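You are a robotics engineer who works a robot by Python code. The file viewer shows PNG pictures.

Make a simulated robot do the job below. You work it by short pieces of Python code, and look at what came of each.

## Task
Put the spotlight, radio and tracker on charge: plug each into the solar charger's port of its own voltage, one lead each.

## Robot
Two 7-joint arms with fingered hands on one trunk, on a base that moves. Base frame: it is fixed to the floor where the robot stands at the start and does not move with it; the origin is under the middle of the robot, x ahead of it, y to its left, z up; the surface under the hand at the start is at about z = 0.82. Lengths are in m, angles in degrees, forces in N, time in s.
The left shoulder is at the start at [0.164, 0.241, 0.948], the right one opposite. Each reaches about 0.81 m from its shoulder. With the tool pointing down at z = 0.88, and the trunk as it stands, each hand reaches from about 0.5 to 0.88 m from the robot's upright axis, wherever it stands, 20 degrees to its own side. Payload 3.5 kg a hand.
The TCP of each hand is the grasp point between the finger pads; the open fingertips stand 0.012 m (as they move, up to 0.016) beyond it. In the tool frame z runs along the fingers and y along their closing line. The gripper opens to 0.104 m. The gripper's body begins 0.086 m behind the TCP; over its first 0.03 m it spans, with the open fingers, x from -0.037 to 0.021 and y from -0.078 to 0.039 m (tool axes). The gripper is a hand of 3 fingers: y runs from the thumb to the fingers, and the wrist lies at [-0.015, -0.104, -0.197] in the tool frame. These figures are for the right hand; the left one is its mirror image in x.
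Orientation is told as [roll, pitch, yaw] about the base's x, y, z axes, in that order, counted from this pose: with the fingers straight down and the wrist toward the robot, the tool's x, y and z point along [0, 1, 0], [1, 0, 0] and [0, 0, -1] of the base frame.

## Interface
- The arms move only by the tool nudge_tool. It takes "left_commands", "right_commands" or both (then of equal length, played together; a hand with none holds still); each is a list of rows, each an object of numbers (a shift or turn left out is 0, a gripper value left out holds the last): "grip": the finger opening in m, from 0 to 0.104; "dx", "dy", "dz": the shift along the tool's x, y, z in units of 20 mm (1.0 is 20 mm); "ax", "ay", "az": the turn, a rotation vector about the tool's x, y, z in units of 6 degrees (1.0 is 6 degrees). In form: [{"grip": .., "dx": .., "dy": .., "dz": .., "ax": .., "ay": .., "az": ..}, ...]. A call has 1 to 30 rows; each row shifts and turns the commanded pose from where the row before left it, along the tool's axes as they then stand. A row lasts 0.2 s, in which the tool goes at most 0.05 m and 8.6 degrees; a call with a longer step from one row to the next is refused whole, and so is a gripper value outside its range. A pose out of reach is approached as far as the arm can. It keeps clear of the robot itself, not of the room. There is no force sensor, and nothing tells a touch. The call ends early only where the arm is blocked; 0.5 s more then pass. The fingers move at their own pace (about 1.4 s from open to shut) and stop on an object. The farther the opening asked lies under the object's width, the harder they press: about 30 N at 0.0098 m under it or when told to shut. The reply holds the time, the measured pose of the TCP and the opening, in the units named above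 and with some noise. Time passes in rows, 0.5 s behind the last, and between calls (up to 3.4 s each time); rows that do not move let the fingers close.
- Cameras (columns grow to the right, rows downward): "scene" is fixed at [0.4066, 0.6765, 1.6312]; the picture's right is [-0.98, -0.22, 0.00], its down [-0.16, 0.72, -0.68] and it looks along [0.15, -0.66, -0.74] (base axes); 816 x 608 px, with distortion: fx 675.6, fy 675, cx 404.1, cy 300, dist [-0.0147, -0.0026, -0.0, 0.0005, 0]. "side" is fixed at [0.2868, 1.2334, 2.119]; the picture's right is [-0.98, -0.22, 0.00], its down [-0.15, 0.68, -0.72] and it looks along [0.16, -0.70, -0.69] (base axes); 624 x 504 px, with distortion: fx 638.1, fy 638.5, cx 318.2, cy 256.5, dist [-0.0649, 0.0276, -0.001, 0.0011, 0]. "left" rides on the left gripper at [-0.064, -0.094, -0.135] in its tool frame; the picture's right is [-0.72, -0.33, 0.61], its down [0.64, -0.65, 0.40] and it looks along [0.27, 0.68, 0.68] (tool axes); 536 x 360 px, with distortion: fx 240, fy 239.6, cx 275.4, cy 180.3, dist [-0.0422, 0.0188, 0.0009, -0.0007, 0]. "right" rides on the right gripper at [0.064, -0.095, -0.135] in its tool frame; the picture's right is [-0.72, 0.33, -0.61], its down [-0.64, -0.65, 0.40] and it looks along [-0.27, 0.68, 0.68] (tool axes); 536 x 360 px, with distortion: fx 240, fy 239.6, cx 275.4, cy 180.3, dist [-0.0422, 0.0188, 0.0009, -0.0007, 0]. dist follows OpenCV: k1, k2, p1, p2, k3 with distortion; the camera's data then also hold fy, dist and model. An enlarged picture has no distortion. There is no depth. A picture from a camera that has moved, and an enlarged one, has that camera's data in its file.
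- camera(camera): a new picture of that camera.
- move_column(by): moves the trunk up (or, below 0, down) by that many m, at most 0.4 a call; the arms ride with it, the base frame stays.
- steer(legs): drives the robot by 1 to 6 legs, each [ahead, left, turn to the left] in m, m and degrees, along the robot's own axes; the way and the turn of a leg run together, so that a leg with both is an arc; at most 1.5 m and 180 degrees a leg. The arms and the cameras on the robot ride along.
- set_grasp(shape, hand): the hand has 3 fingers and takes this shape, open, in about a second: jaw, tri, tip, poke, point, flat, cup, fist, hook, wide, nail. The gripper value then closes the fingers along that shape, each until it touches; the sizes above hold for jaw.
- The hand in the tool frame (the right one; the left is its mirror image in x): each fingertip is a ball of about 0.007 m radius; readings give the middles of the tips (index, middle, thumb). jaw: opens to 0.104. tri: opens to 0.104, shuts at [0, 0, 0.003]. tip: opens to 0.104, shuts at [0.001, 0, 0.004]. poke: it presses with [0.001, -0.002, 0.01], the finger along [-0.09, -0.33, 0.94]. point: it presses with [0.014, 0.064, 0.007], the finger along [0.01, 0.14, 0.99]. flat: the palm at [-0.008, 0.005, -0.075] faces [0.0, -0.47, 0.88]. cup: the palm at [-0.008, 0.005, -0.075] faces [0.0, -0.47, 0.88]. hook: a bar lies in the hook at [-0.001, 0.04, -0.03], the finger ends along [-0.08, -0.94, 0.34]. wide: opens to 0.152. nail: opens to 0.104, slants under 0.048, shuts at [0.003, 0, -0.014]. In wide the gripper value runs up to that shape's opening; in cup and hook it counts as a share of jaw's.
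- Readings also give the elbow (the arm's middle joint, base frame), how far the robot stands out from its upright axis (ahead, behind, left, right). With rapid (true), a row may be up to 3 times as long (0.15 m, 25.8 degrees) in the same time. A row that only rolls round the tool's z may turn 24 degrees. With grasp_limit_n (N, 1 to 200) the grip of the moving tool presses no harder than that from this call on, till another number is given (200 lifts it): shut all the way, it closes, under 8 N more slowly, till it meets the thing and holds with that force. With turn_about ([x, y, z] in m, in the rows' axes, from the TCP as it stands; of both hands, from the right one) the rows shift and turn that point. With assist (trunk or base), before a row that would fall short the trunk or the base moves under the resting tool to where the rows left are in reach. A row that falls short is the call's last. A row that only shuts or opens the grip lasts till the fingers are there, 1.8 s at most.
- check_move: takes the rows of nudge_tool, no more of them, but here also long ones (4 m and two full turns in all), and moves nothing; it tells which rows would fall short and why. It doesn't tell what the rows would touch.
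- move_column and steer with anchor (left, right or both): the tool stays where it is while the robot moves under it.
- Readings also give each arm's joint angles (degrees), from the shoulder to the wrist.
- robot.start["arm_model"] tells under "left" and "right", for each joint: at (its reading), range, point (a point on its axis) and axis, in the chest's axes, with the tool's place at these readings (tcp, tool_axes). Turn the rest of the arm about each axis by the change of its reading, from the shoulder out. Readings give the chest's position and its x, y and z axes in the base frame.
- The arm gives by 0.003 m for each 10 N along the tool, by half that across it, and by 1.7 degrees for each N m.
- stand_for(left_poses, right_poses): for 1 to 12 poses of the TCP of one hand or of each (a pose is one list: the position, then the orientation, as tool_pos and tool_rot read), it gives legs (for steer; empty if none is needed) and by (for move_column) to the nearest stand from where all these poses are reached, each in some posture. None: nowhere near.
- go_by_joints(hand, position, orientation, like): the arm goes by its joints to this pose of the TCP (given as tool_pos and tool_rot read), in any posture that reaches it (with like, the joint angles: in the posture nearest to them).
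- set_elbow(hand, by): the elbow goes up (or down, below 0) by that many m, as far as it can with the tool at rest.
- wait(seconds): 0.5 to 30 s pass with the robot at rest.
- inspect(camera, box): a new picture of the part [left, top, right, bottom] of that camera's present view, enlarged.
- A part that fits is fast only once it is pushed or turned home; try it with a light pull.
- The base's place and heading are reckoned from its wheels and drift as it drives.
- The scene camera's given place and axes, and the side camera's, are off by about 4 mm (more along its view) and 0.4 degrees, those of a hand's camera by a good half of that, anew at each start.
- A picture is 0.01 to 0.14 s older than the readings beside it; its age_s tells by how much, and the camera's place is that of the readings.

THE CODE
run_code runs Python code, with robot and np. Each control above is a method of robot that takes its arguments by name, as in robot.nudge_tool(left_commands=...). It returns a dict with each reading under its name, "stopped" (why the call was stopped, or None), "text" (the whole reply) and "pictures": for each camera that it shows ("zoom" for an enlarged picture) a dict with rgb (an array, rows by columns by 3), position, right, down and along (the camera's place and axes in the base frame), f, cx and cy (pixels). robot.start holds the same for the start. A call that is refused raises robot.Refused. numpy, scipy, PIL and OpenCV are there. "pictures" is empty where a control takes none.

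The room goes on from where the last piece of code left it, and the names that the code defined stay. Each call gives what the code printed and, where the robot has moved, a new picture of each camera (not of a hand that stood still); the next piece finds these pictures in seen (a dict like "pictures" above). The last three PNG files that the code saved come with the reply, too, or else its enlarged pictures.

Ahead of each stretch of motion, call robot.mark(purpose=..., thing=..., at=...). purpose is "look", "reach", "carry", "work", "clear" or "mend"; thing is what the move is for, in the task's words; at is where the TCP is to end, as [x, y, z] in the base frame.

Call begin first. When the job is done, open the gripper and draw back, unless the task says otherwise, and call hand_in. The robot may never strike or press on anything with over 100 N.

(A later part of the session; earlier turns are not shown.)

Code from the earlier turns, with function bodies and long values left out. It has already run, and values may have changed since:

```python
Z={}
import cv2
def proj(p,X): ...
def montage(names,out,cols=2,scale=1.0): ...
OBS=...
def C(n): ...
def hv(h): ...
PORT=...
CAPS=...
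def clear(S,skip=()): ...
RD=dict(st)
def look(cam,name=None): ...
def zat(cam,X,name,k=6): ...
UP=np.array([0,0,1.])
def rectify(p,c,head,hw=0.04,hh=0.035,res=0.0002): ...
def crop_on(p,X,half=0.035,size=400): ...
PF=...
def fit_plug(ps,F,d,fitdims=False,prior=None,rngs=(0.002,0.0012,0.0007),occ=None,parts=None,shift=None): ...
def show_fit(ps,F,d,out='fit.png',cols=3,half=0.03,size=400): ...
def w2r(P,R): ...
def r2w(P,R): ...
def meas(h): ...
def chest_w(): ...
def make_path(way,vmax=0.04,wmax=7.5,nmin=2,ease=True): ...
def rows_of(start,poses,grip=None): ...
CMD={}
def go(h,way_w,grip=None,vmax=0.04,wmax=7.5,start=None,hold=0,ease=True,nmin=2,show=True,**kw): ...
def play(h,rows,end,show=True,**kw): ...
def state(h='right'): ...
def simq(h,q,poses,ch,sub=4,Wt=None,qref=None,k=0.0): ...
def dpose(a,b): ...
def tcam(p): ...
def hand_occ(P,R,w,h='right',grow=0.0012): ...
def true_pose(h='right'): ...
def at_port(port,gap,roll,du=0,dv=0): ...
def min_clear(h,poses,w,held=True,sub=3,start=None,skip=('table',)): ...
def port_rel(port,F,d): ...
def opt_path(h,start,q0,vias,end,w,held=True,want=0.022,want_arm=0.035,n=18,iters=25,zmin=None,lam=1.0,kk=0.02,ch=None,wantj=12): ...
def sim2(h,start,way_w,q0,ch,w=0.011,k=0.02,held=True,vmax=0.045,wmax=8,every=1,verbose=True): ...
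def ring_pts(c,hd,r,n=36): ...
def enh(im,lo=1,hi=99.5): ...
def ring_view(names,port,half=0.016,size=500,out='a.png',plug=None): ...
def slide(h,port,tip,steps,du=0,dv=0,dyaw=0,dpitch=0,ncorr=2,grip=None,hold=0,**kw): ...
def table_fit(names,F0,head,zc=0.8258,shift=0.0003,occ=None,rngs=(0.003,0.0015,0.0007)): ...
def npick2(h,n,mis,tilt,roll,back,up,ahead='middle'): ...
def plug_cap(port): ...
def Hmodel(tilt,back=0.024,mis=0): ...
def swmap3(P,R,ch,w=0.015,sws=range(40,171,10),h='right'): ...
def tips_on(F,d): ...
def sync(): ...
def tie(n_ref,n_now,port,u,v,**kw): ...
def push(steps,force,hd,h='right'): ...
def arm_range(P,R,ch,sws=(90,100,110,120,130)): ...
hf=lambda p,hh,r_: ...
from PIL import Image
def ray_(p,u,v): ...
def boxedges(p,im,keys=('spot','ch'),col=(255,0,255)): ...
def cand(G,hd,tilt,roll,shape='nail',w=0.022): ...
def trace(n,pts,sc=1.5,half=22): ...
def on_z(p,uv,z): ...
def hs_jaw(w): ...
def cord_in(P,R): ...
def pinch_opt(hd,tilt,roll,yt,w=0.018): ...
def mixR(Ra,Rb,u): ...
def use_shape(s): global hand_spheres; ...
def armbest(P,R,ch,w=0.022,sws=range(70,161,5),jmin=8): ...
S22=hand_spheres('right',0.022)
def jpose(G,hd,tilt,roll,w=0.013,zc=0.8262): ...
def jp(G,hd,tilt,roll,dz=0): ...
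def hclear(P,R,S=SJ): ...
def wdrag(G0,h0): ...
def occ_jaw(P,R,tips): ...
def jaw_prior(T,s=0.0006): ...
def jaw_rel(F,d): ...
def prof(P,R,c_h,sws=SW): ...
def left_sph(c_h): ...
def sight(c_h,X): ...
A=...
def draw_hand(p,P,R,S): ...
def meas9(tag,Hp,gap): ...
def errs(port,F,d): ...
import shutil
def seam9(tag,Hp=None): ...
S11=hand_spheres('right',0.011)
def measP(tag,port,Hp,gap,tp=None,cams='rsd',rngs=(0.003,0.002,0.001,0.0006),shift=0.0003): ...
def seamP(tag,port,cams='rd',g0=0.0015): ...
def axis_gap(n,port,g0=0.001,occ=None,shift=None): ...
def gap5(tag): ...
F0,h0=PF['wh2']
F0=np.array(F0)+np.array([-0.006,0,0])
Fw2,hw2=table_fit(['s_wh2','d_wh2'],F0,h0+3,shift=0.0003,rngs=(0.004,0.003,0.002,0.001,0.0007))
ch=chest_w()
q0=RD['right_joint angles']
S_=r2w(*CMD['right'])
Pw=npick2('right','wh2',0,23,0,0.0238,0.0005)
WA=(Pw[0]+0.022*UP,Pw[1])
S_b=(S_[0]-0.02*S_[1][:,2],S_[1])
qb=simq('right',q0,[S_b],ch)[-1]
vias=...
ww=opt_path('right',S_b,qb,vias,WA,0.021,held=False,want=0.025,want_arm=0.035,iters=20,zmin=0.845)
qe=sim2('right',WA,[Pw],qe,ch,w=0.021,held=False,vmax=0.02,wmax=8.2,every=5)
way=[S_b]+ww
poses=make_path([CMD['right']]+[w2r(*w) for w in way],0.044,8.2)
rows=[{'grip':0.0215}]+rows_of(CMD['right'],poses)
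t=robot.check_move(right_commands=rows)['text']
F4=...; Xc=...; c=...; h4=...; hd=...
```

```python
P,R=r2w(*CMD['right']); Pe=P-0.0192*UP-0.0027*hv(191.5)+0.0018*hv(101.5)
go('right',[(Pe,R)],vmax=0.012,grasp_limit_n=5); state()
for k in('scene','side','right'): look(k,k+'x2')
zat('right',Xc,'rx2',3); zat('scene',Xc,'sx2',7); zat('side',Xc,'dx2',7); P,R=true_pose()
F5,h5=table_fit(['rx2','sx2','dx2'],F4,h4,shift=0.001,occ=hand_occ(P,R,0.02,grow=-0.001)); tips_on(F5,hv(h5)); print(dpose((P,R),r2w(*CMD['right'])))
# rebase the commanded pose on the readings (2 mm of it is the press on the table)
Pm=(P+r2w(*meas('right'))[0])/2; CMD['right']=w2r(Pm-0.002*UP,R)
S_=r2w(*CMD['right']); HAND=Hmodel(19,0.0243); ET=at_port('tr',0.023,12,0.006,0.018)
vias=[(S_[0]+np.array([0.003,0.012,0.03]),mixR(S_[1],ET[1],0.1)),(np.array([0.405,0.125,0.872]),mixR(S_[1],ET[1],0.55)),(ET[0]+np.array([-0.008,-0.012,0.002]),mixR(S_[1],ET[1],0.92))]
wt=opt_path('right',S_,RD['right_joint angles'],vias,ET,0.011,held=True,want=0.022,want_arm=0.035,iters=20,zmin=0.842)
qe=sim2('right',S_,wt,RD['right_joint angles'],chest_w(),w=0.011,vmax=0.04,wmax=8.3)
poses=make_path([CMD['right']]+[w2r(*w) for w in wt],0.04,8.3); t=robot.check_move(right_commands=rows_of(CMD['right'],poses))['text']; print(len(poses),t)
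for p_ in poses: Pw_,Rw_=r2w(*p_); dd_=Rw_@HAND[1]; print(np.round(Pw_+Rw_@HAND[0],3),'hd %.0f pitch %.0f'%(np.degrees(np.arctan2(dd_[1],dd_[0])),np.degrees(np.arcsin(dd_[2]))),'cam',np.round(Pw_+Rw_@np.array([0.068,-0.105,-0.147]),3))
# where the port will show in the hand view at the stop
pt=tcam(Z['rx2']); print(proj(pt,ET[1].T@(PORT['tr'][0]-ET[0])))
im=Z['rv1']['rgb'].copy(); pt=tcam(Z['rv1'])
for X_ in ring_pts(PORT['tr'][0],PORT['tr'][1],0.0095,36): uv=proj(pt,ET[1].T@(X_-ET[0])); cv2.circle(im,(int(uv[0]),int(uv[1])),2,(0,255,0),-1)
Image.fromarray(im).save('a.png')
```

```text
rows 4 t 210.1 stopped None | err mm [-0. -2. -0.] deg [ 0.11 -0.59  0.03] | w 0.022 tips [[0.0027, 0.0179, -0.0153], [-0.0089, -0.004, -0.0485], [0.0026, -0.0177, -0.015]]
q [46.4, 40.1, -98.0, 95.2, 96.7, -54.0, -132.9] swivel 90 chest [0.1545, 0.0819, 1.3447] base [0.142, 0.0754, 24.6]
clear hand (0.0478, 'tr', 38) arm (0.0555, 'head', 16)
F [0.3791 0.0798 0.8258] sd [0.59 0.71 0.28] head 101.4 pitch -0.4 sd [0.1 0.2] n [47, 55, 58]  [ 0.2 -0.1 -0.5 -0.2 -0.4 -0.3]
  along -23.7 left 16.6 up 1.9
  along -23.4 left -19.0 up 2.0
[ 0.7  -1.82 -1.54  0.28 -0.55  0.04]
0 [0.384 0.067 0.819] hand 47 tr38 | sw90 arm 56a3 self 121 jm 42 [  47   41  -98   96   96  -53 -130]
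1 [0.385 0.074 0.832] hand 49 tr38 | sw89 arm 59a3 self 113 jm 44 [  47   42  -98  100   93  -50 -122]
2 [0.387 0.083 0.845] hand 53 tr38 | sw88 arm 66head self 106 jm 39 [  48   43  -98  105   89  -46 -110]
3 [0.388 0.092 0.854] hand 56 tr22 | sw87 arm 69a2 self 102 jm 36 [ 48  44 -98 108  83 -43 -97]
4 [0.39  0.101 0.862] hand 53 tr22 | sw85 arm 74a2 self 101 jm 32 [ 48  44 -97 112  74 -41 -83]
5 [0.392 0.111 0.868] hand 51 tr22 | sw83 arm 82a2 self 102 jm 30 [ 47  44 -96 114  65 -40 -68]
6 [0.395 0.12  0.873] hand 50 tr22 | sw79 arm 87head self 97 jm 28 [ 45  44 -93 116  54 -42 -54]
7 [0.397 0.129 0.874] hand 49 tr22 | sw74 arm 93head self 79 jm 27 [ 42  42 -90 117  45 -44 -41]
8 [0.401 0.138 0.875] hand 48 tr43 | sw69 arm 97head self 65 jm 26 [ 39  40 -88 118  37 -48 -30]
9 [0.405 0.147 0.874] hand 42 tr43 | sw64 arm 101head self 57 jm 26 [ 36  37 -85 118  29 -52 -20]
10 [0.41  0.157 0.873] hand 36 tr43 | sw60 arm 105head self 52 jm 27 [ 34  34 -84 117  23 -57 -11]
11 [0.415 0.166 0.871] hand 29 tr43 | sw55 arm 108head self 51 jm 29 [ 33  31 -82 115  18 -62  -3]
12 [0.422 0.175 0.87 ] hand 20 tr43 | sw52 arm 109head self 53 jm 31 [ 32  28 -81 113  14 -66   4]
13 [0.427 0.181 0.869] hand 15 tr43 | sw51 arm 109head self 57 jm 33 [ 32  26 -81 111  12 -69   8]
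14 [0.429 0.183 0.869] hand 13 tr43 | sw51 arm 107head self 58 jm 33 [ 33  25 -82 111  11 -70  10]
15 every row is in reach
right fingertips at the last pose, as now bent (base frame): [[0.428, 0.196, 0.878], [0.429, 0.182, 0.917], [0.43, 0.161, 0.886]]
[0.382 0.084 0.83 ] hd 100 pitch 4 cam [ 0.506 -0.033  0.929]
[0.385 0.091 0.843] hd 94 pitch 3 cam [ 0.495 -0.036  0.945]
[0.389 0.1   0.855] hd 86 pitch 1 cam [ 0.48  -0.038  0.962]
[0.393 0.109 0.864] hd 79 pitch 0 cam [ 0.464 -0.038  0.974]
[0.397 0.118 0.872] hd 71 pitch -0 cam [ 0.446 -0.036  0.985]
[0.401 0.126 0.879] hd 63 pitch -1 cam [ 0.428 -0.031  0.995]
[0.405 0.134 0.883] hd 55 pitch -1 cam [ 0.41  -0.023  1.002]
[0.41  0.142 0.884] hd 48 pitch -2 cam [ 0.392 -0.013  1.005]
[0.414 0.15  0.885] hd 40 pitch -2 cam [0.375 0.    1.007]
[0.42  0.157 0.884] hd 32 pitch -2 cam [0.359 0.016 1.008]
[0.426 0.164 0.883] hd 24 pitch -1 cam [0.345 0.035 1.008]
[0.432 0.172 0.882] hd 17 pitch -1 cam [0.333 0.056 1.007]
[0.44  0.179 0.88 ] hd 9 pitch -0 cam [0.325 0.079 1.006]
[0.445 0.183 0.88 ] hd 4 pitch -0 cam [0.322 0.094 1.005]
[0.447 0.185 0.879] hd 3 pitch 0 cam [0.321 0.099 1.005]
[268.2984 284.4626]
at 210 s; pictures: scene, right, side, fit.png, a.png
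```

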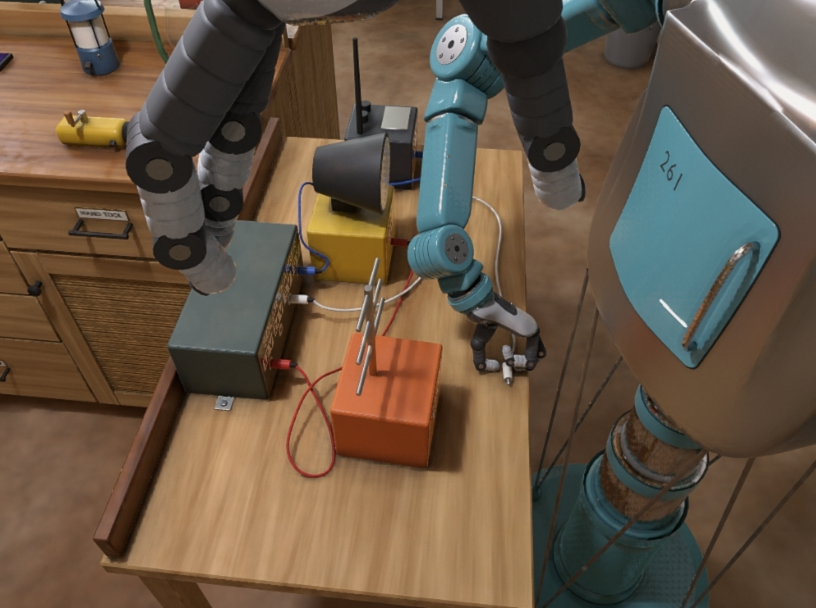

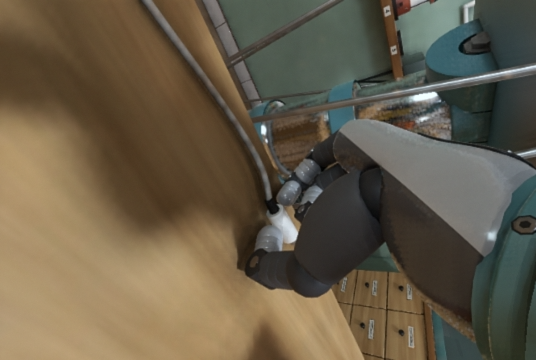

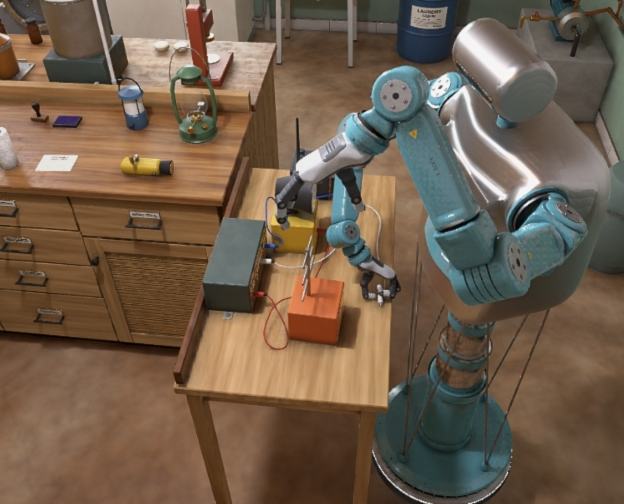

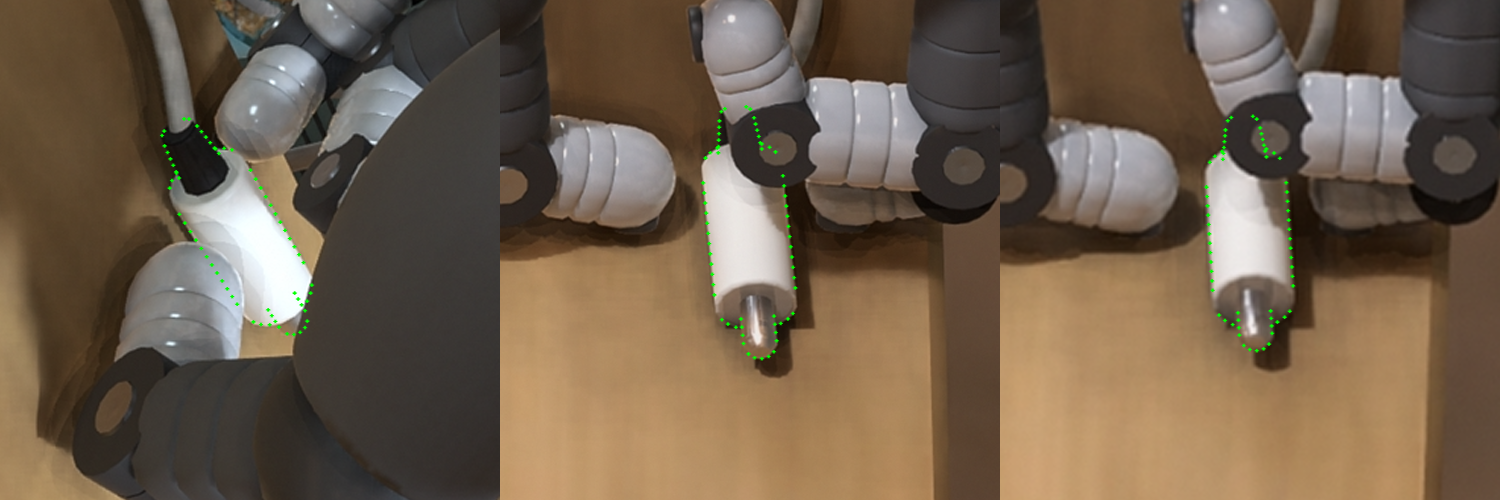

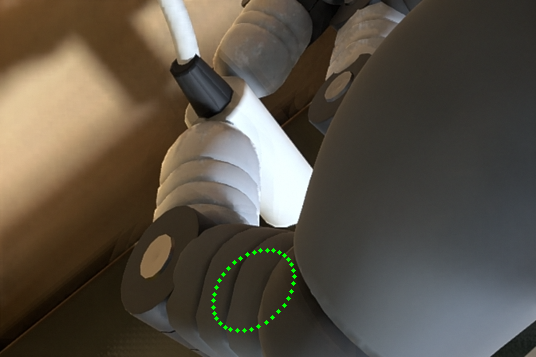

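```python
c,hd=PORT['tr']; ims=[enh(rectify(C(n),c+0.02*UP,hd,0.065,0.05,0.0002)) for n in('l_trport','lW1')]; montage(ims,'a.png',cols=2)
for n in('l_trport','lW1'): print(C(n)['position'],C(n)['f'])
# hand mask in the right camera while holding a plug
full=Z['rightv1']; pt=tcam(full); m=np.zeros(full['rgb'].shape[:2],np.uint8)
cv2.fillPoly(m,[np.array([(263,203),(275,205),(281,186),(300,162),(335,135),(350,120),(536,140),(536,360),(440,360),(400,285),(384,240),(325,287),(305,297),(270,278),(251,262),(255,245),(262,225)])],1)
vis=full['rgb'].copy(); vis[m>0]=vis[m>0]//2+np.array([100,0,0],np.uint8); Image.fromarray(vis).resize((1072,720)).save('b.png')
for roll in (0,12,25,40):
    out=[]
    for gap in (0.02,0.03,0.045):
        for du in np.arange(-0.03,0.031,0.005):
            for dv in np.arange(-0.01,0.051,0.005):
                P_,R_=at_port('tr',gap,roll,du,dv); uv=proj(pt,(np.array(ring_pts(c,hd,0.0095,16))-P_)@R_).round().astype(int)
                if (uv[:,1]<358).all() and (uv>=0).all() and (uv[:,0]<536).all() and m[uv[:,1],uv[:,0]].mean()<0.2: out.append((round(float(np.linalg.norm([gap-0.0116,du,dv])),3),gap,round(du,3),round(dv,3)))
    print(roll,sorted(out)[:6])
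```

```text
[0.3714 0.1894 1.2314] 1372.5
[0.2045 0.1318 1.5505] 1387.4
0 [(0.037, 0.02, np.float64(0.03), np.float64(0.02)), (0.038, 0.03, np.float64(0.03), np.float64(0.015)), (0.04, 0.02, np.float64(0.025), np.float64(0.03)), (0.04, 0.02, np.float64(0.03), np.float64(0.025)), (0.04, 0.03, np.float64(0.025), np.float64(0.025)), (0.04, 0.03, np.float64(0.03), np.float64(0.02))]
12 [(0.042, 0.045, np.float64(0.025), np.float64(-0.005)), (0.043, 0.02, np.float64(0.03), np.float64(0.03)), (0.043, 0.03, np.float64(0.03), np.float64(0.025)), (0.043, 0.045, np.float64(0.025), np.float64(-0.01)), (0.045, 0.045, np.float64(0.03), np.float64(-0.005)), (0.045, 0.045, np.float64(0.03), np.float64(0.0))]
25 [(0.043, 0.045, np.float64(0.025), np.float64(-0.01)), (0.045, 0.045, np.float64(0.03), np.float64(-0.005)), (0.045, 0.045, np.float64(0.03), np.float64(0.0)), (0.045, 0.045, np.float64(0.03), np.float64(0.005)), (0.046, 0.045, np.float64(0.03), np.float64(-0.01)), (0.046, 0.045, np.float64(0.03), np.float64(0.01))]
40 [(0.037, 0.03, np.float64(0.03), np.float64(-0.01)), (0.045, 0.045, np.float64(0.03), np.float64(-0.005)), (0.045, 0.045, np.float64(0.03), np.float64(0.0)), (0.046, 0.045, np.float64(0.03), np.float64(-0.01))]
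at 210 s; pictures: a.png, b.png
```

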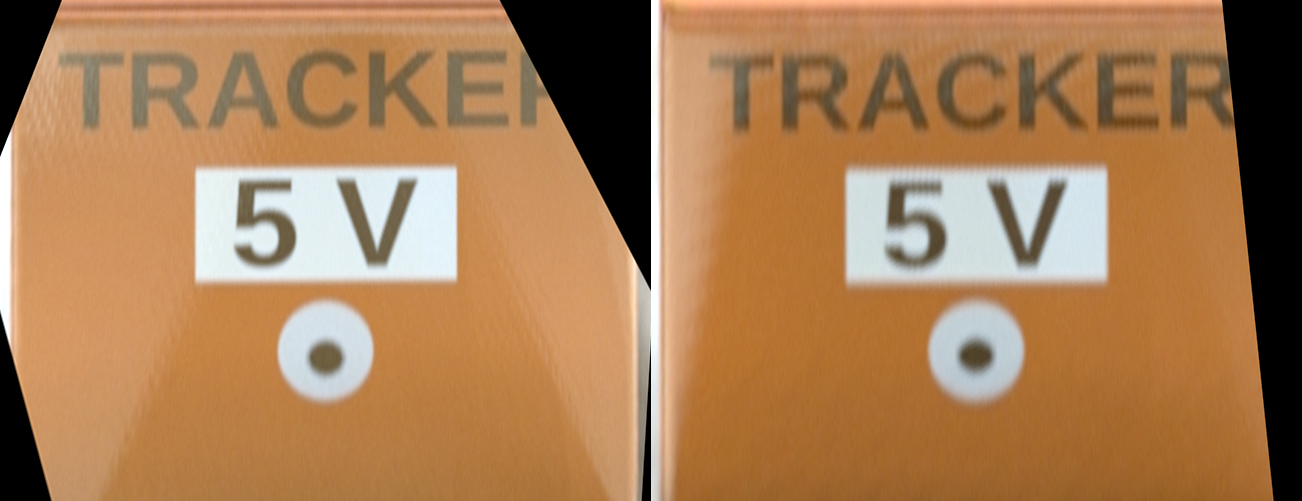

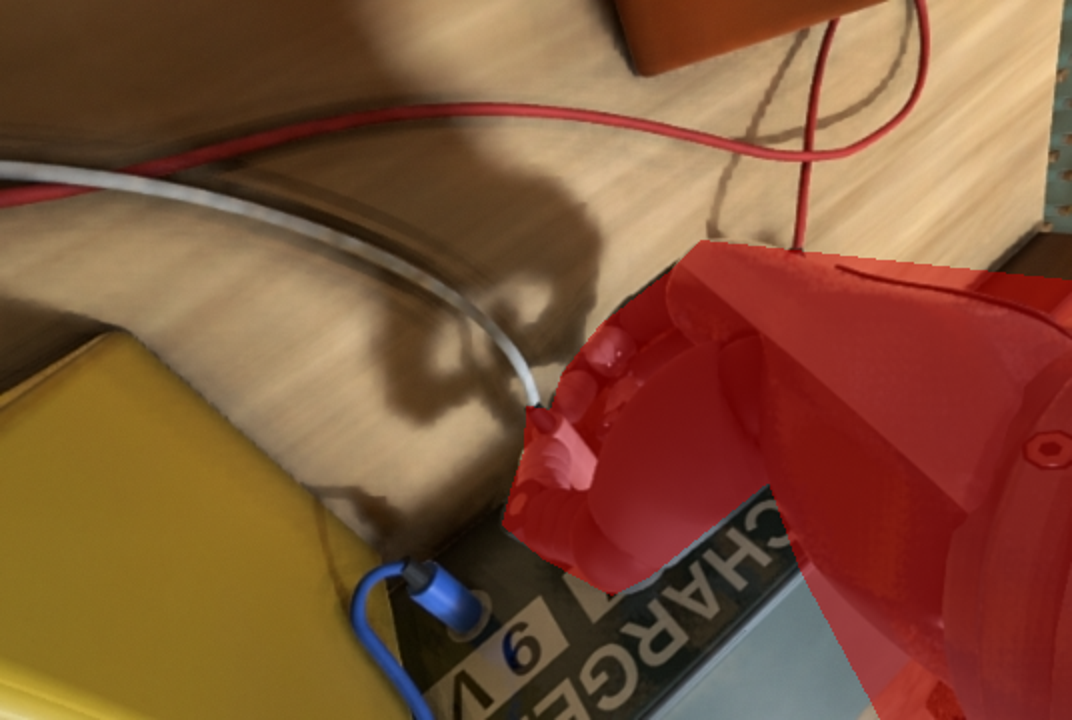

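```python
c,hd=PORT['tr']; print(c,hd)
im=rectify(C('l_trport'),c+0.02*UP,hd,0.065,0.05,0.0002).astype(float); wh=(im[...,2]>0.75*im[...,0])&(im[...,2]>110)
rows_=np.where(wh[150:292,200:230].mean(1)>0.5)[0]+150; cols_=np.where(wh[270:278,150:500].mean(0)>0.5)[0]+150
LB=((cols_.min()-0.5)*0.0002-0.065,(cols_.max()+0.5)*0.0002-0.065,0.07-(rows_.max()+0.5)*0.0002,0.07-(rows_.min()-0.5)*0.0002); print(np.round(np.array(LB)*1000,2))
rr=np.where(wh[292:420,315:335].mean(1)>0.5)[0]+292; cc=np.where(wh[345:357,250:400].mean(0)>0.5)[0]+250; print('ring v',(0.07-(rr.min()+rr.max())/2*0.0002)*1000,(rr.max()-rr.min()+1)*0.2,'u',((cc.min()+cc.max())/2*0.0002-0.065)*1000,(cc.max()-cc.min()+1)*0.2)
for k in('scene','side'): look(k)
zat('scene',c+0.02*UP,'s_tr',7); zat('side',c+0.02*UP,'d_tr',7); A=[]
for n in('s_tr','d_tr'):
    p=crop_on(C(n),c+0.02*UP,0.036,720); im=p['rgb'].copy(); A.append(im[:,240:480].copy())
    for u in LB[:2]:
        for v in LB[2:]: uv=proj(p,c+u*hv(hd-90)+v*UP); cv2.circle(im,(int(uv[0]),int(uv[1])),3,(0,255,0),1)
    for X_ in ring_pts(c,hd,0.0095,12): uv=proj(p,X_); cv2.circle(im,(int(uv[0]),int(uv[1])),1,(255,0,0),-1)
    A.append(im[:,240:480])
montage(A,'a.png',cols=4,scale=1.3)
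```

```text
[0.47   0.1797 0.8614] 2.7
Traceback (most recent call last):
  File "code241", line 4, in <module>
    LB=((cols_.min()-0.5)*0.0002-0.065,(cols_.max()+0.5)*0.0002-0.065,0.07-(rows_.max()+0.5)*0.0002,0.07-(rows_.min()-0.5)*0.0002); print(np.round(np.array(LB)*1000,2))
         ~~~~~~~~~^^
ValueError: zero-size array to reduction operation minimum which has no identity
at 210 s; pictures: none, as the robot has not moved
```

```python
im=enh(rectify(C('l_trport'),c+0.02*UP,hd,0.065,0.05,0.0002)).astype(float); b_=im[...,2]; thr=(b_[274,215]+b_[330,215])/2; wh=b_>thr
rows_=np.where(wh[150:292,200:230].mean(1)>0.5)[0]+150; cols_=np.where(wh[270:278,150:500].mean(0)>0.5)[0]+150
LB=((cols_.min()-0.5)*0.0002-0.065,(cols_.max()+0.5)*0.0002-0.065,0.07-(rows_.max()+0.5)*0.0002,0.07-(rows_.min()-0.5)*0.0002); print(np.round(np.array(LB)*1000,2))
rr=np.where(wh[292:420,315:335].mean(1)>0.5)[0]+292; cc=np.where(wh[345:357,250:400].mean(0)>0.5)[0]+250; print('ring v',(0.07-(rr.min()+rr.max())/2*0.0002)*1000,(rr.max()-rr.min()+1)*0.2,'u',((cc.min()+cc.max())/2*0.0002-0.065)*1000,(cc.max()-cc.min()+1)*0.2)
for k in('scene','side'): look(k)
zat('scene',c+0.02*UP,'s_tr',7); zat('side',c+0.02*UP,'d_tr',7); A=[]
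for n in('s_tr','d_tr'):
    p=crop_on(C(n),c+0.02*UP,0.036,720); im=enh(p['rgb'][:,240:480].copy()); A.append(im.copy())
    for u in LB[:2]:
        for v in LB[2:]: uv=proj(p,c+u*hv(hd-90)+v*UP); cv2.circle(im,(int(uv[0]-240),int(uv[1])),3,(0,255,0),1)
    for X_ in ring_pts(c,hd,0.0095,12): uv=proj(p,X_); cv2.circle(im,(int(uv[0]-240),int(uv[1])),1,(255,0,0),-1)
    A.append(im)
montage(A,'a.png',cols=4,scale=1.3)
```

```text
[-26.1  26.3  13.7  36.7]
ring v 0.0 19.8 u 0.0 19.0
at 210 s; pictures: a.png
```

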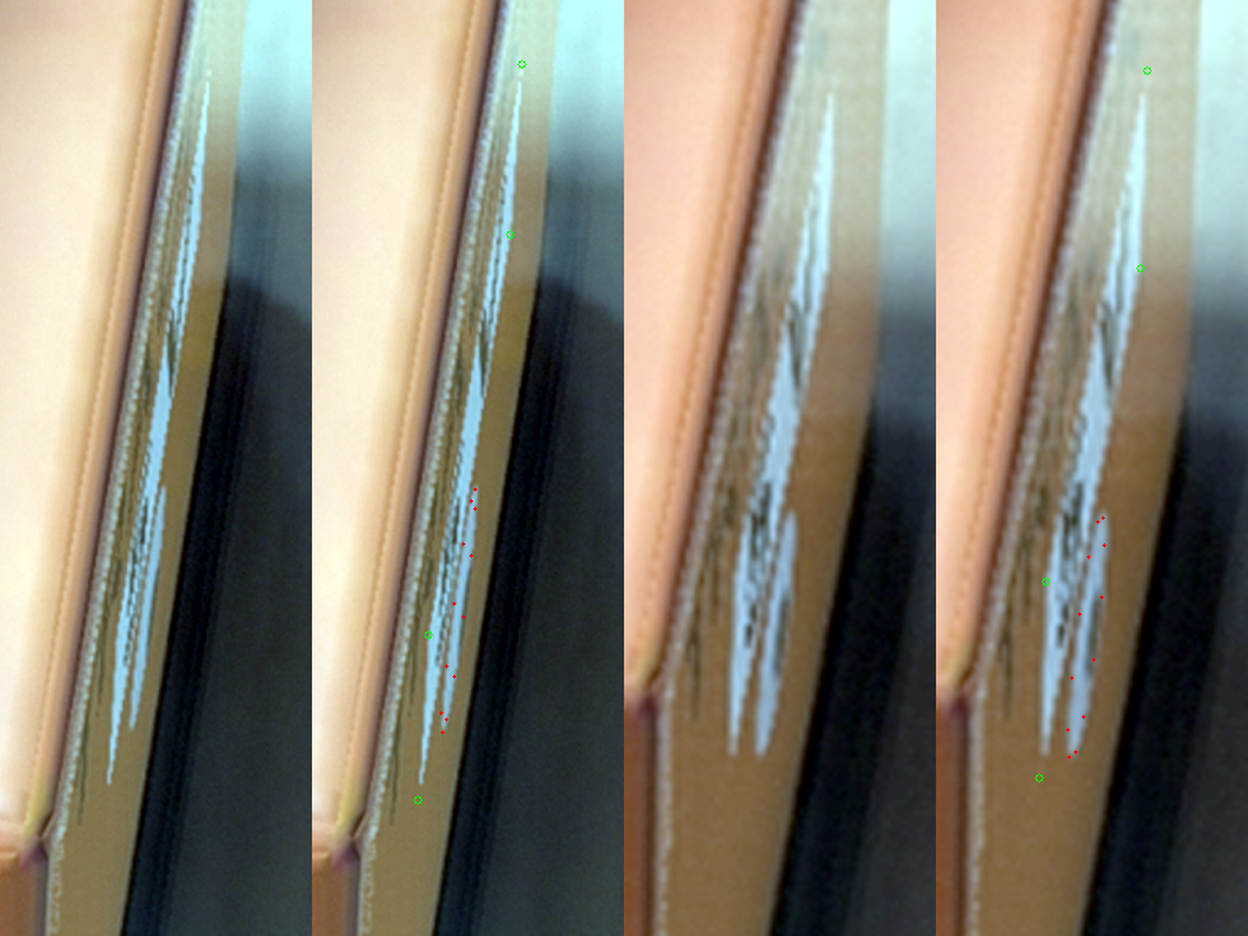

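```python
A=[]
base=enh(rectify(C('l_trport'),c+0.02*UP,hd,0.065,0.05,0.0004))
for roll in (5,20):
  for gap in (0.018,0.0):
    P_,R_=at_port('tr',gap,roll); us=np.arange(-0.065,0.065+1e-9,0.0004); vs=np.arange(0.05,-0.05-1e-9,-0.0004); V_,U_=np.meshgrid(vs,us,indexing='ij')
    X_=c+0.02*UP+U_[...,None]*hv(hd-90)+V_[...,None]*UP; uv=proj(pt,(X_.reshape(-1,3)-P_)@R_).round().astype(int); ok=(uv>=0).all(1)&(uv[:,0]<536)&(uv[:,1]<360); ok[ok]=m[uv[ok,1],uv[ok,0]]==0
    im=base.copy(); im[~ok.reshape(U_.shape)]//=3; A.append(im)
montage(A,'a.png',cols=2,scale=1.4)
ET=at_port('tr',0.018,15,0.0,0.001)
vias=[(S_[0]+np.array([0.003,0.012,0.028]),mixR(S_[1],ET[1],0.1)),(np.array([0.405,0.125,0.862]),mixR(S_[1],ET[1],0.55)),(ET[0]+np.array([-0.010,-0.010,0.003]),mixR(S_[1],ET[1],0.92))]
wt=opt_path('right',S_,RD['right_joint angles'],vias,ET,0.011,held=True,want=0.022,want_arm=0.035,iters=20,zmin=0.84)
qe=sim2('right',S_,wt,RD['right_joint angles'],chest_w(),w=0.011,vmax=0.04,wmax=8.3,every=2)
poses=make_path([CMD['right']]+[w2r(*w) for w in wt],0.04,8.3); t=robot.check_move(right_commands=rows_of(CMD['right'],poses))['text']; print(len(poses),t)
```

```text
0 [0.384 0.067 0.819] hand 48 tr38 | sw90 arm 56head self 121 jm 41 [  47   41  -98   96   96  -53 -131]
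2 [0.388 0.083 0.843] hand 52 tr38 | sw89 arm 65head self 108 jm 39 [  48   44  -98  105   89  -46 -110]
4 [0.394 0.1   0.855] hand 52 tr22 | sw86 arm 74a2 self 106 jm 34 [ 47  44 -97 110  74 -40 -84]
6 [0.401 0.116 0.862] hand 47 tr22 | sw79 arm 85a2 self 101 jm 30 [ 44  43 -93 114  54 -41 -55]
8 [0.408 0.133 0.862] hand 42 tr43 | sw70 arm 97a2 self 70 jm 28 [ 38  40 -88 116  36 -48 -31]
10 [0.415 0.151 0.859] hand 31 tr43 | sw60 arm 105head self 56 jm 30 [ 34  34 -84 114  23 -57 -13]
12 [0.427 0.169 0.854] hand 16 tr43 | sw52 arm 109a2 self 58 jm 34 [ 32  27 -82 110  14 -66   2]
14 [0.435 0.177 0.852] hand 8 tr43 | sw52 arm 107head self 65 jm 37 [ 33  24 -82 107  12 -69   9]
15 every row is in reach
right fingertips at the last pose, as now bent (base frame): [[0.433, 0.19, 0.86], [0.434, 0.178, 0.9], [0.436, 0.156, 0.87]]
at 210 s; pictures: scene, side, a.png
```

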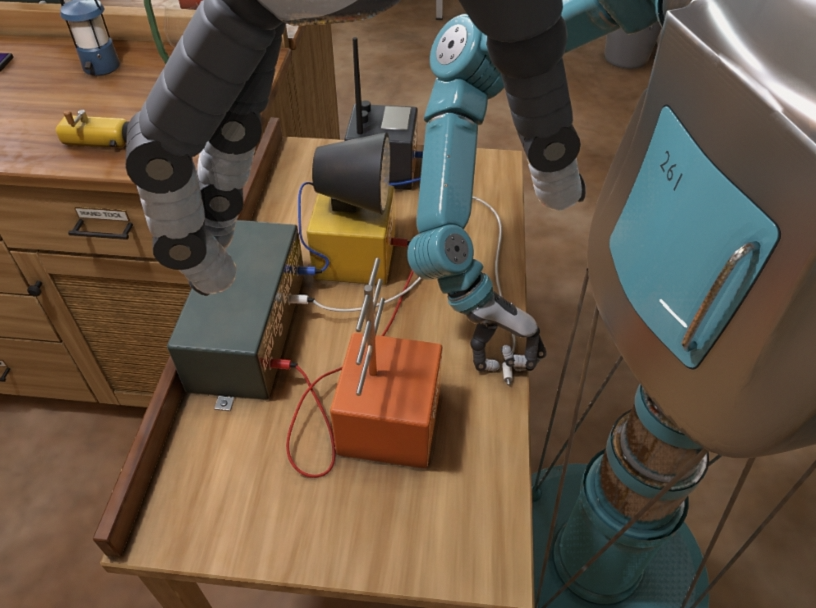

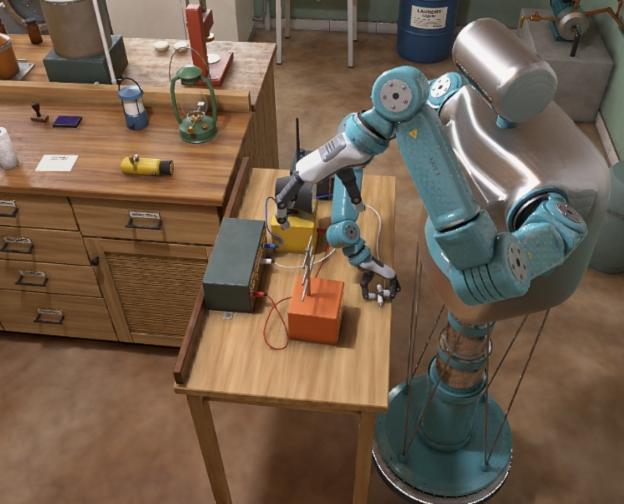

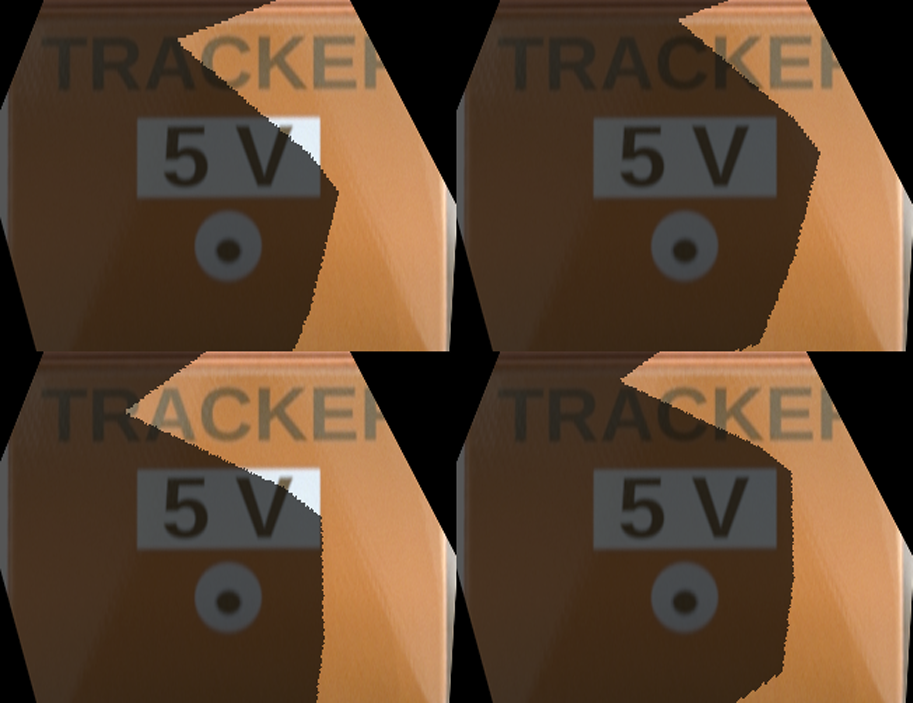

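```python
play('right',[{'grip':0.0},{'dx':0.0}],CMD['right'],grasp_limit_n=5); w=RD['right_gripper_width']
if 0.006<w<0.0135:
    robot.mark(purpose='carry',thing='white plug to the tracker\'s port',at=[float(v) for v in ET[0]])
    go('right',wt,vmax=0.04,wmax=8.3,hold=1,grasp_limit_n=4); state()
    TPT=('l_trport','tr',0.025,0.052,0.012,0.0095)
    F,d,H1=measP('y1','tr',HAND,0.018,TPT); tips_on(F,d)
```

```text
rows 2 t 211.1 stopped None | err mm [-1.3 -0.3  3. ] deg [-0.18  0.06 -0.  ] | w 0.0115 tips [[0.0027, 0.012, -0.0138], [-0.0089, -0.004, -0.0485], [0.002, -0.0143, -0.0141]]
q [46.4, 40.0, -98.0, 95.4, 96.7, -54.0, -132.7] swivel 90 chest [0.1553, 0.082, 1.3442] base [0.142, 0.0754, 24.6]
rows 16 t 214.4 stopped None | err mm [ 0.6  0.  -0.6] deg [-0.11  0.29  0.17] | w 0.0081 tips [[0.0036, 0.0103, -0.0125], [-0.0092, -0.0018, -0.0537], [0.0031, -0.0128, -0.0153]]
q [26.1, 22.7, -74.1, 107.0, 10.4, -70.9, 1.0] swivel 43 chest [0.1552, 0.0826, 1.3435] base [0.142, 0.0754, 24.6]
clear hand (0.0249, 'tr', 15) arm (0.1075, 'a2', 10)
shift right, up [0.6 0.1] score 0.92
shift right, up [0.6 0.1] score 0.92
shot shift [-0.2   0.54 -0.02] ray [ 0.85  0.3  -0.42]
pic-cmd [-0.09 -0.19  0.69 -0.15  0.26  0.1 ] w 0.0081
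F [0.4495 0.1795 0.8624] sd [0.19 0.23 0.3 ] head 4.4 pitch -0.9 sd [0.1 0.2] n [47, 26, 27]  [ 0. -0. -0. -0.  0.  0.]
in hand: F [-17.5  -0.3  -4.5] d [-0.9437  0.0295  0.3296] tilt 19.3 mis -1.7
  tip along -22.3 off [ 0.1 11.3 -0.7]
  tip along -23.4 off [ -1.5 -11.8  -3.1]
tip: gap 11.2 left 1.0 up 0.8 | front: gap 20.5 left 0.7 up 0.9 | yaw 1.7 pitch -0.9
  along -22.3 left 11.0 up -2.0
  along -23.4 left -10.5 up 6.8
at 214 s; pictures: scene, right, side, a.png, fit.png
```

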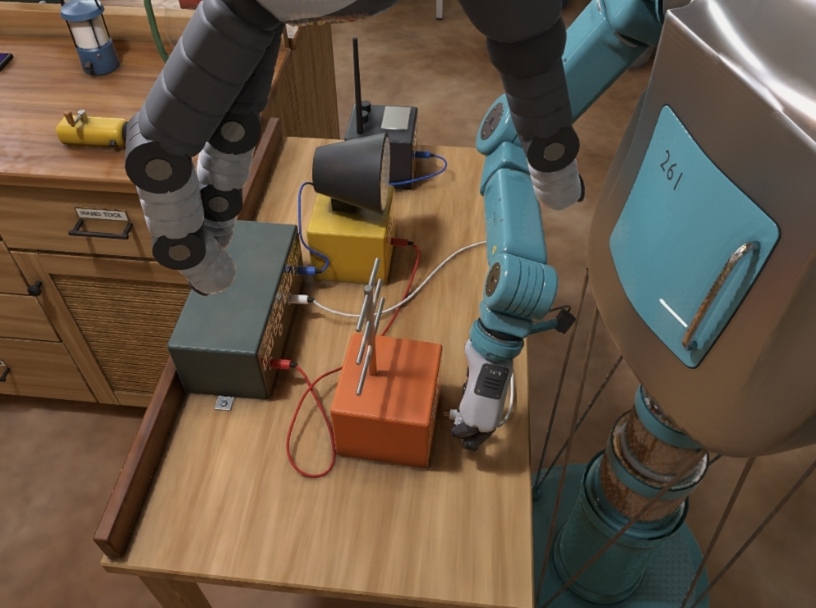

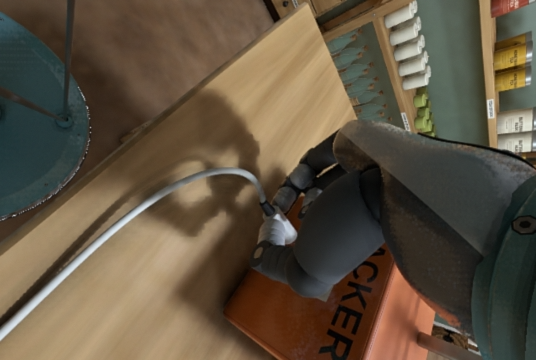

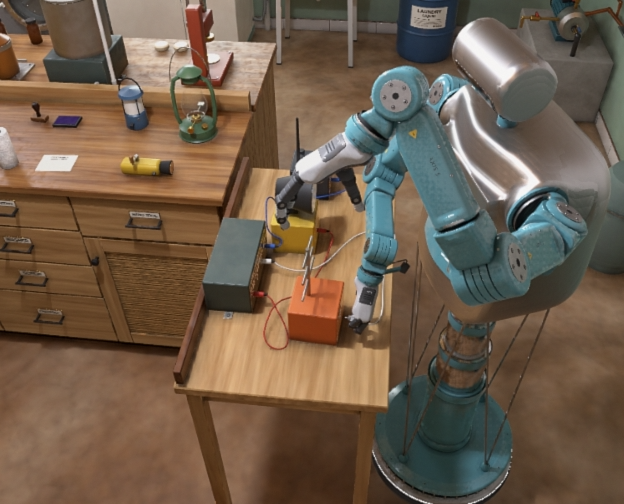

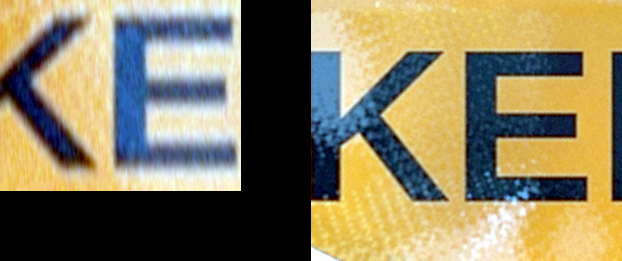

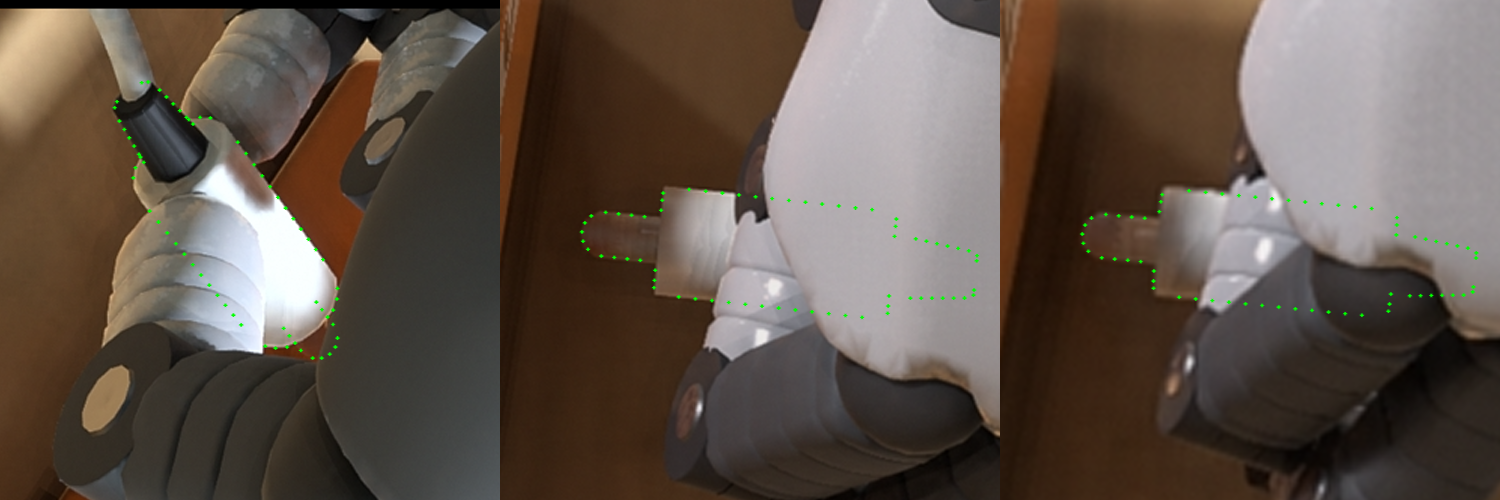

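```python
X,g,u,v,yw,pt_=errs('tr',F,d)
slide('right','tr',X,((g-0.0025)*0.5,g-0.0025),du=-u,dv=-v,dyaw=-0.9*yw,dpitch=-pt_+0.5,ncorr=2,grasp_limit_n=4); state()
F,d,H2=measP('y2','tr',H1,0.0118,TPT,rngs=(0.0016,0.001,0.0006)); tips_on(F,d)
ring_view(['sy2','dy2','ry2'],'tr',half=0.014,size=400,out='b.png',plug=(F,d))
```

```text
rows 2 t 215.2 stopped None | err mm [ 1.   0.5 -0.5] deg [ 0.24  0.03 -0.04] | w 0.0081 tips [[0.0036, 0.0103, -0.0125], [-0.0092, -0.0018, -0.0537], [0.0031, -0.0128, -0.0153]]
q [25.9, 22.4, -73.7, 106.0, 8.4, -70.6, 2.1] swivel 43 chest [0.1553, 0.0824, 1.3435] base [0.142, 0.0754, 24.6]
clear hand (0.0156, 'tr', 15) arm (0.1046, 'a2', 10)
shift right, up [ 0.5 -0.3] score 0.92
shift right, up [ 0.5 -0.3] score 0.92
shot shift [-0.03  0.5   0.3 ] ray [ 0.86  0.3  -0.41]
pic-cmd [ 0.45  0.9  -0.29  0.19 -0.1  -0.08] w 0.0081
F [0.4583 0.1801 0.861 ] sd [0.21 0.24 0.3 ] head 3.6 pitch -0.4 sd [0.2 0.3] n [43, 24, 26]  [ 0.  -0.1  0.1 -0.1 -0.1 -0. ]
in hand: F [-17.3  -0.2  -4.5] d [-0.9388  0.0479  0.3412] tilt 20.0 mis -2.7
  tip along -21.8 off [ 0.4 11.5 -0.5]
  tip along -23.4 off [ -1.6 -11.5  -2.8]
tip: gap 2.3 left 1.1 up -0.5 | front: gap 11.6 left 0.9 up -0.4 | yaw 0.9 pitch -0.4
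  along -21.8 left 11.2 up -2.5
  along -23.4 left -10.3 up 6.2
at 215 s; pictures: scene, right, side, a.png, fit.png, b.png
```

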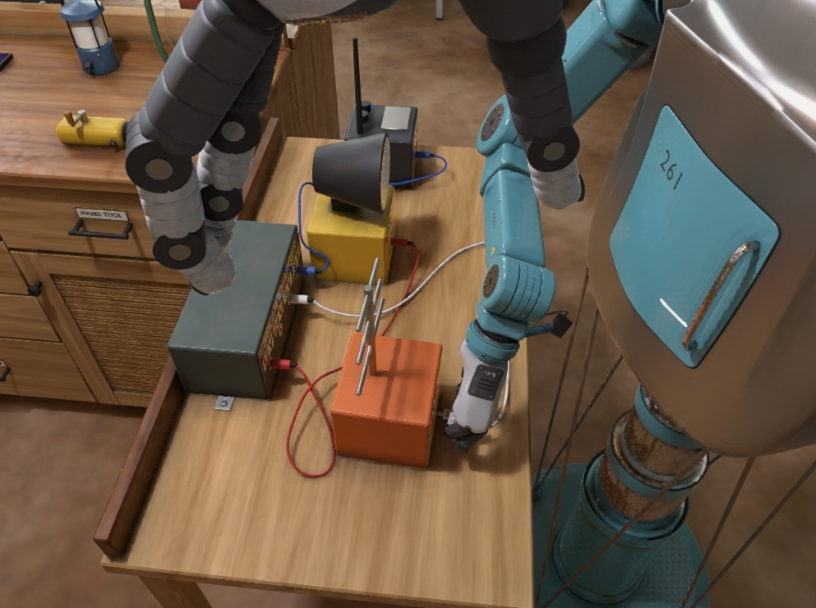

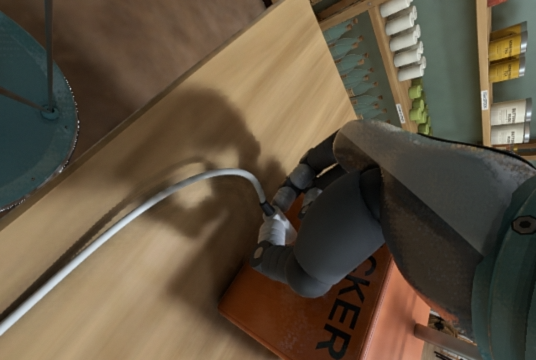

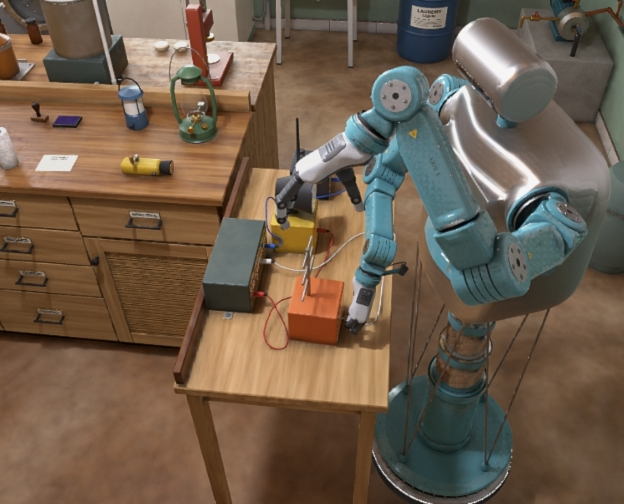

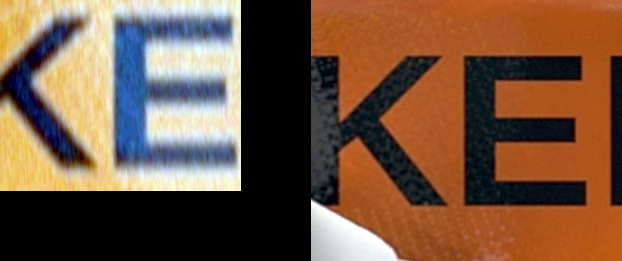

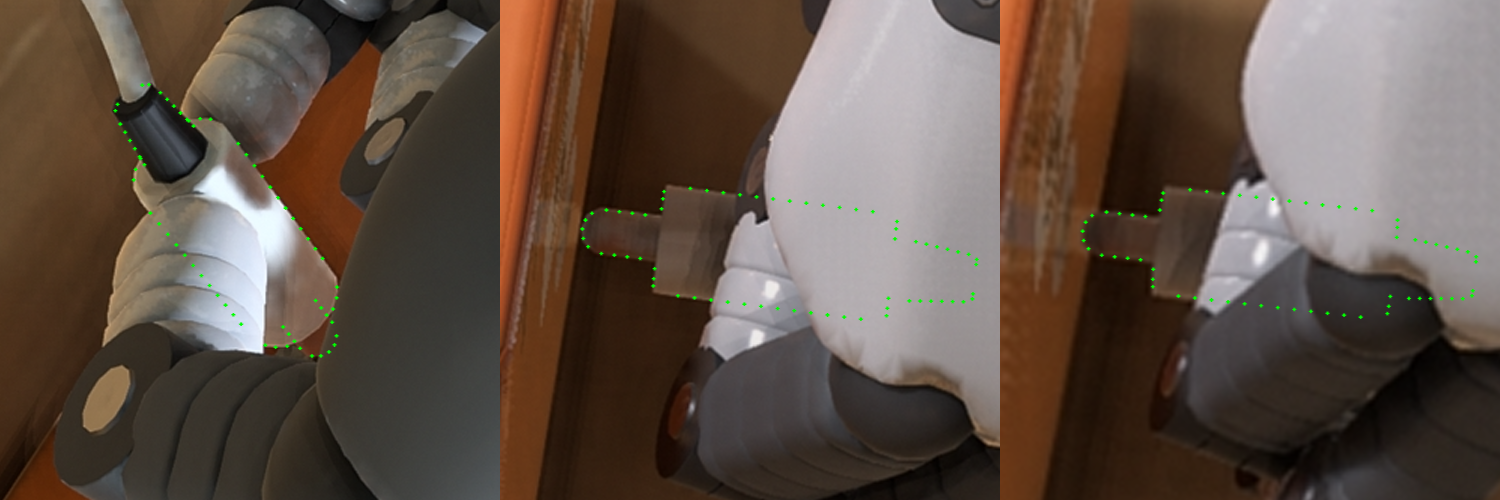

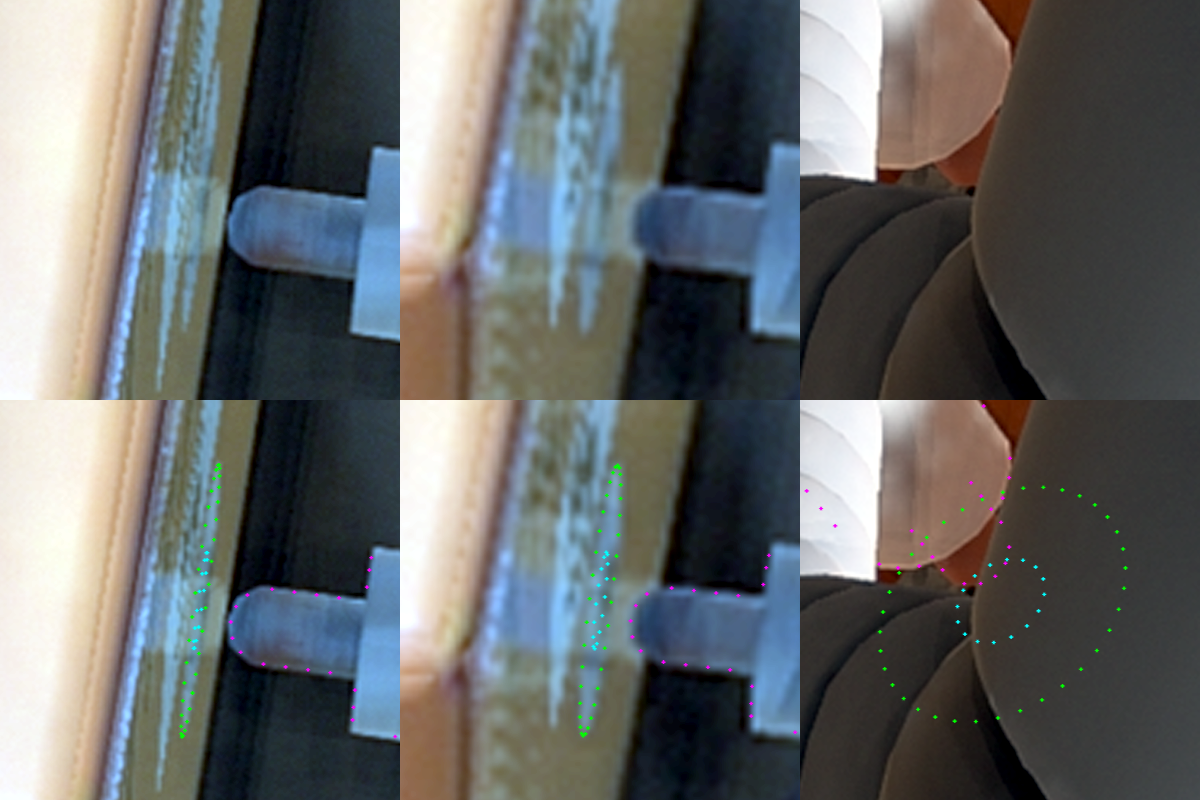

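```python
robot.mark(purpose='work',thing='white plug into the tracker\'s port',at=[float(v) for v in true_pose()[0]+0.0116*hv(2.7)])
X,g,u,v,yw,pt_=errs('tr',F,d)
slide('right','tr',X,(0.001,0.0035),du=-0.0011,dv=0.0006,dpitch=0.8,ncorr=1,grasp_limit_n=4); state()
F,d,H3=measP('y3','tr',H2,0.0085,TPT,rngs=(0.0016,0.001,0.0006)); tips_on(F,d)
ring_view(['sy3','dy3','ry3'],'tr',half=0.014,size=400,out='b.png',plug=(F,d))
```

```text
rows 2 t 216.1 stopped None | err mm [-0.2 -1.  -0.5] deg [ 0.02 -0.13  0.13] | w 0.0081 tips [[0.0036, 0.0103, -0.0125], [-0.0092, -0.0018, -0.0537], [0.0031, -0.0128, -0.0153]]
q [25.9, 22.6, -73.9, 106.1, 7.5, -70.7, 2.1] swivel 43 chest [0.1551, 0.0824, 1.3435] base [0.142, 0.0754, 24.6]
clear hand (0.0134, 'tr', 15) arm (0.1051, 'a2', 10)
shift right, up [0.  0.2] score 0.73
pic-cmd [-0.83 -0.66 -0.22 -0.14  0.07  0.05] w 0.0081
F [0.4607 0.1791 0.8618] sd [0.42 0.54 0.61] head 4.7 pitch 1.6 sd [0.2 0.3] n [42, 25, 26]  [ 0.1 -0.2 -0.  -0.1  0.  -0.2]
in hand: F [-17.2   0.2  -5.3] d [-0.9466  0.0592  0.317 ] tilt 18.5 mis -3.4
  tip along -21.4 off [ 0.6 11.4 -0.4]
  tip along -23.1 off [ -1.6 -11.6  -2.7]
tip: gap -0.0 left 0.1 up 0.7 | front: gap 9.3 left -0.2 up 0.4 | yaw 2.0 pitch 1.6
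  along -21.4 left 11.1 up -3.4
  along -23.1 left -10.4 up 5.3
at 216 s; pictures: scene, side, a.png, fit.png, b.png
```

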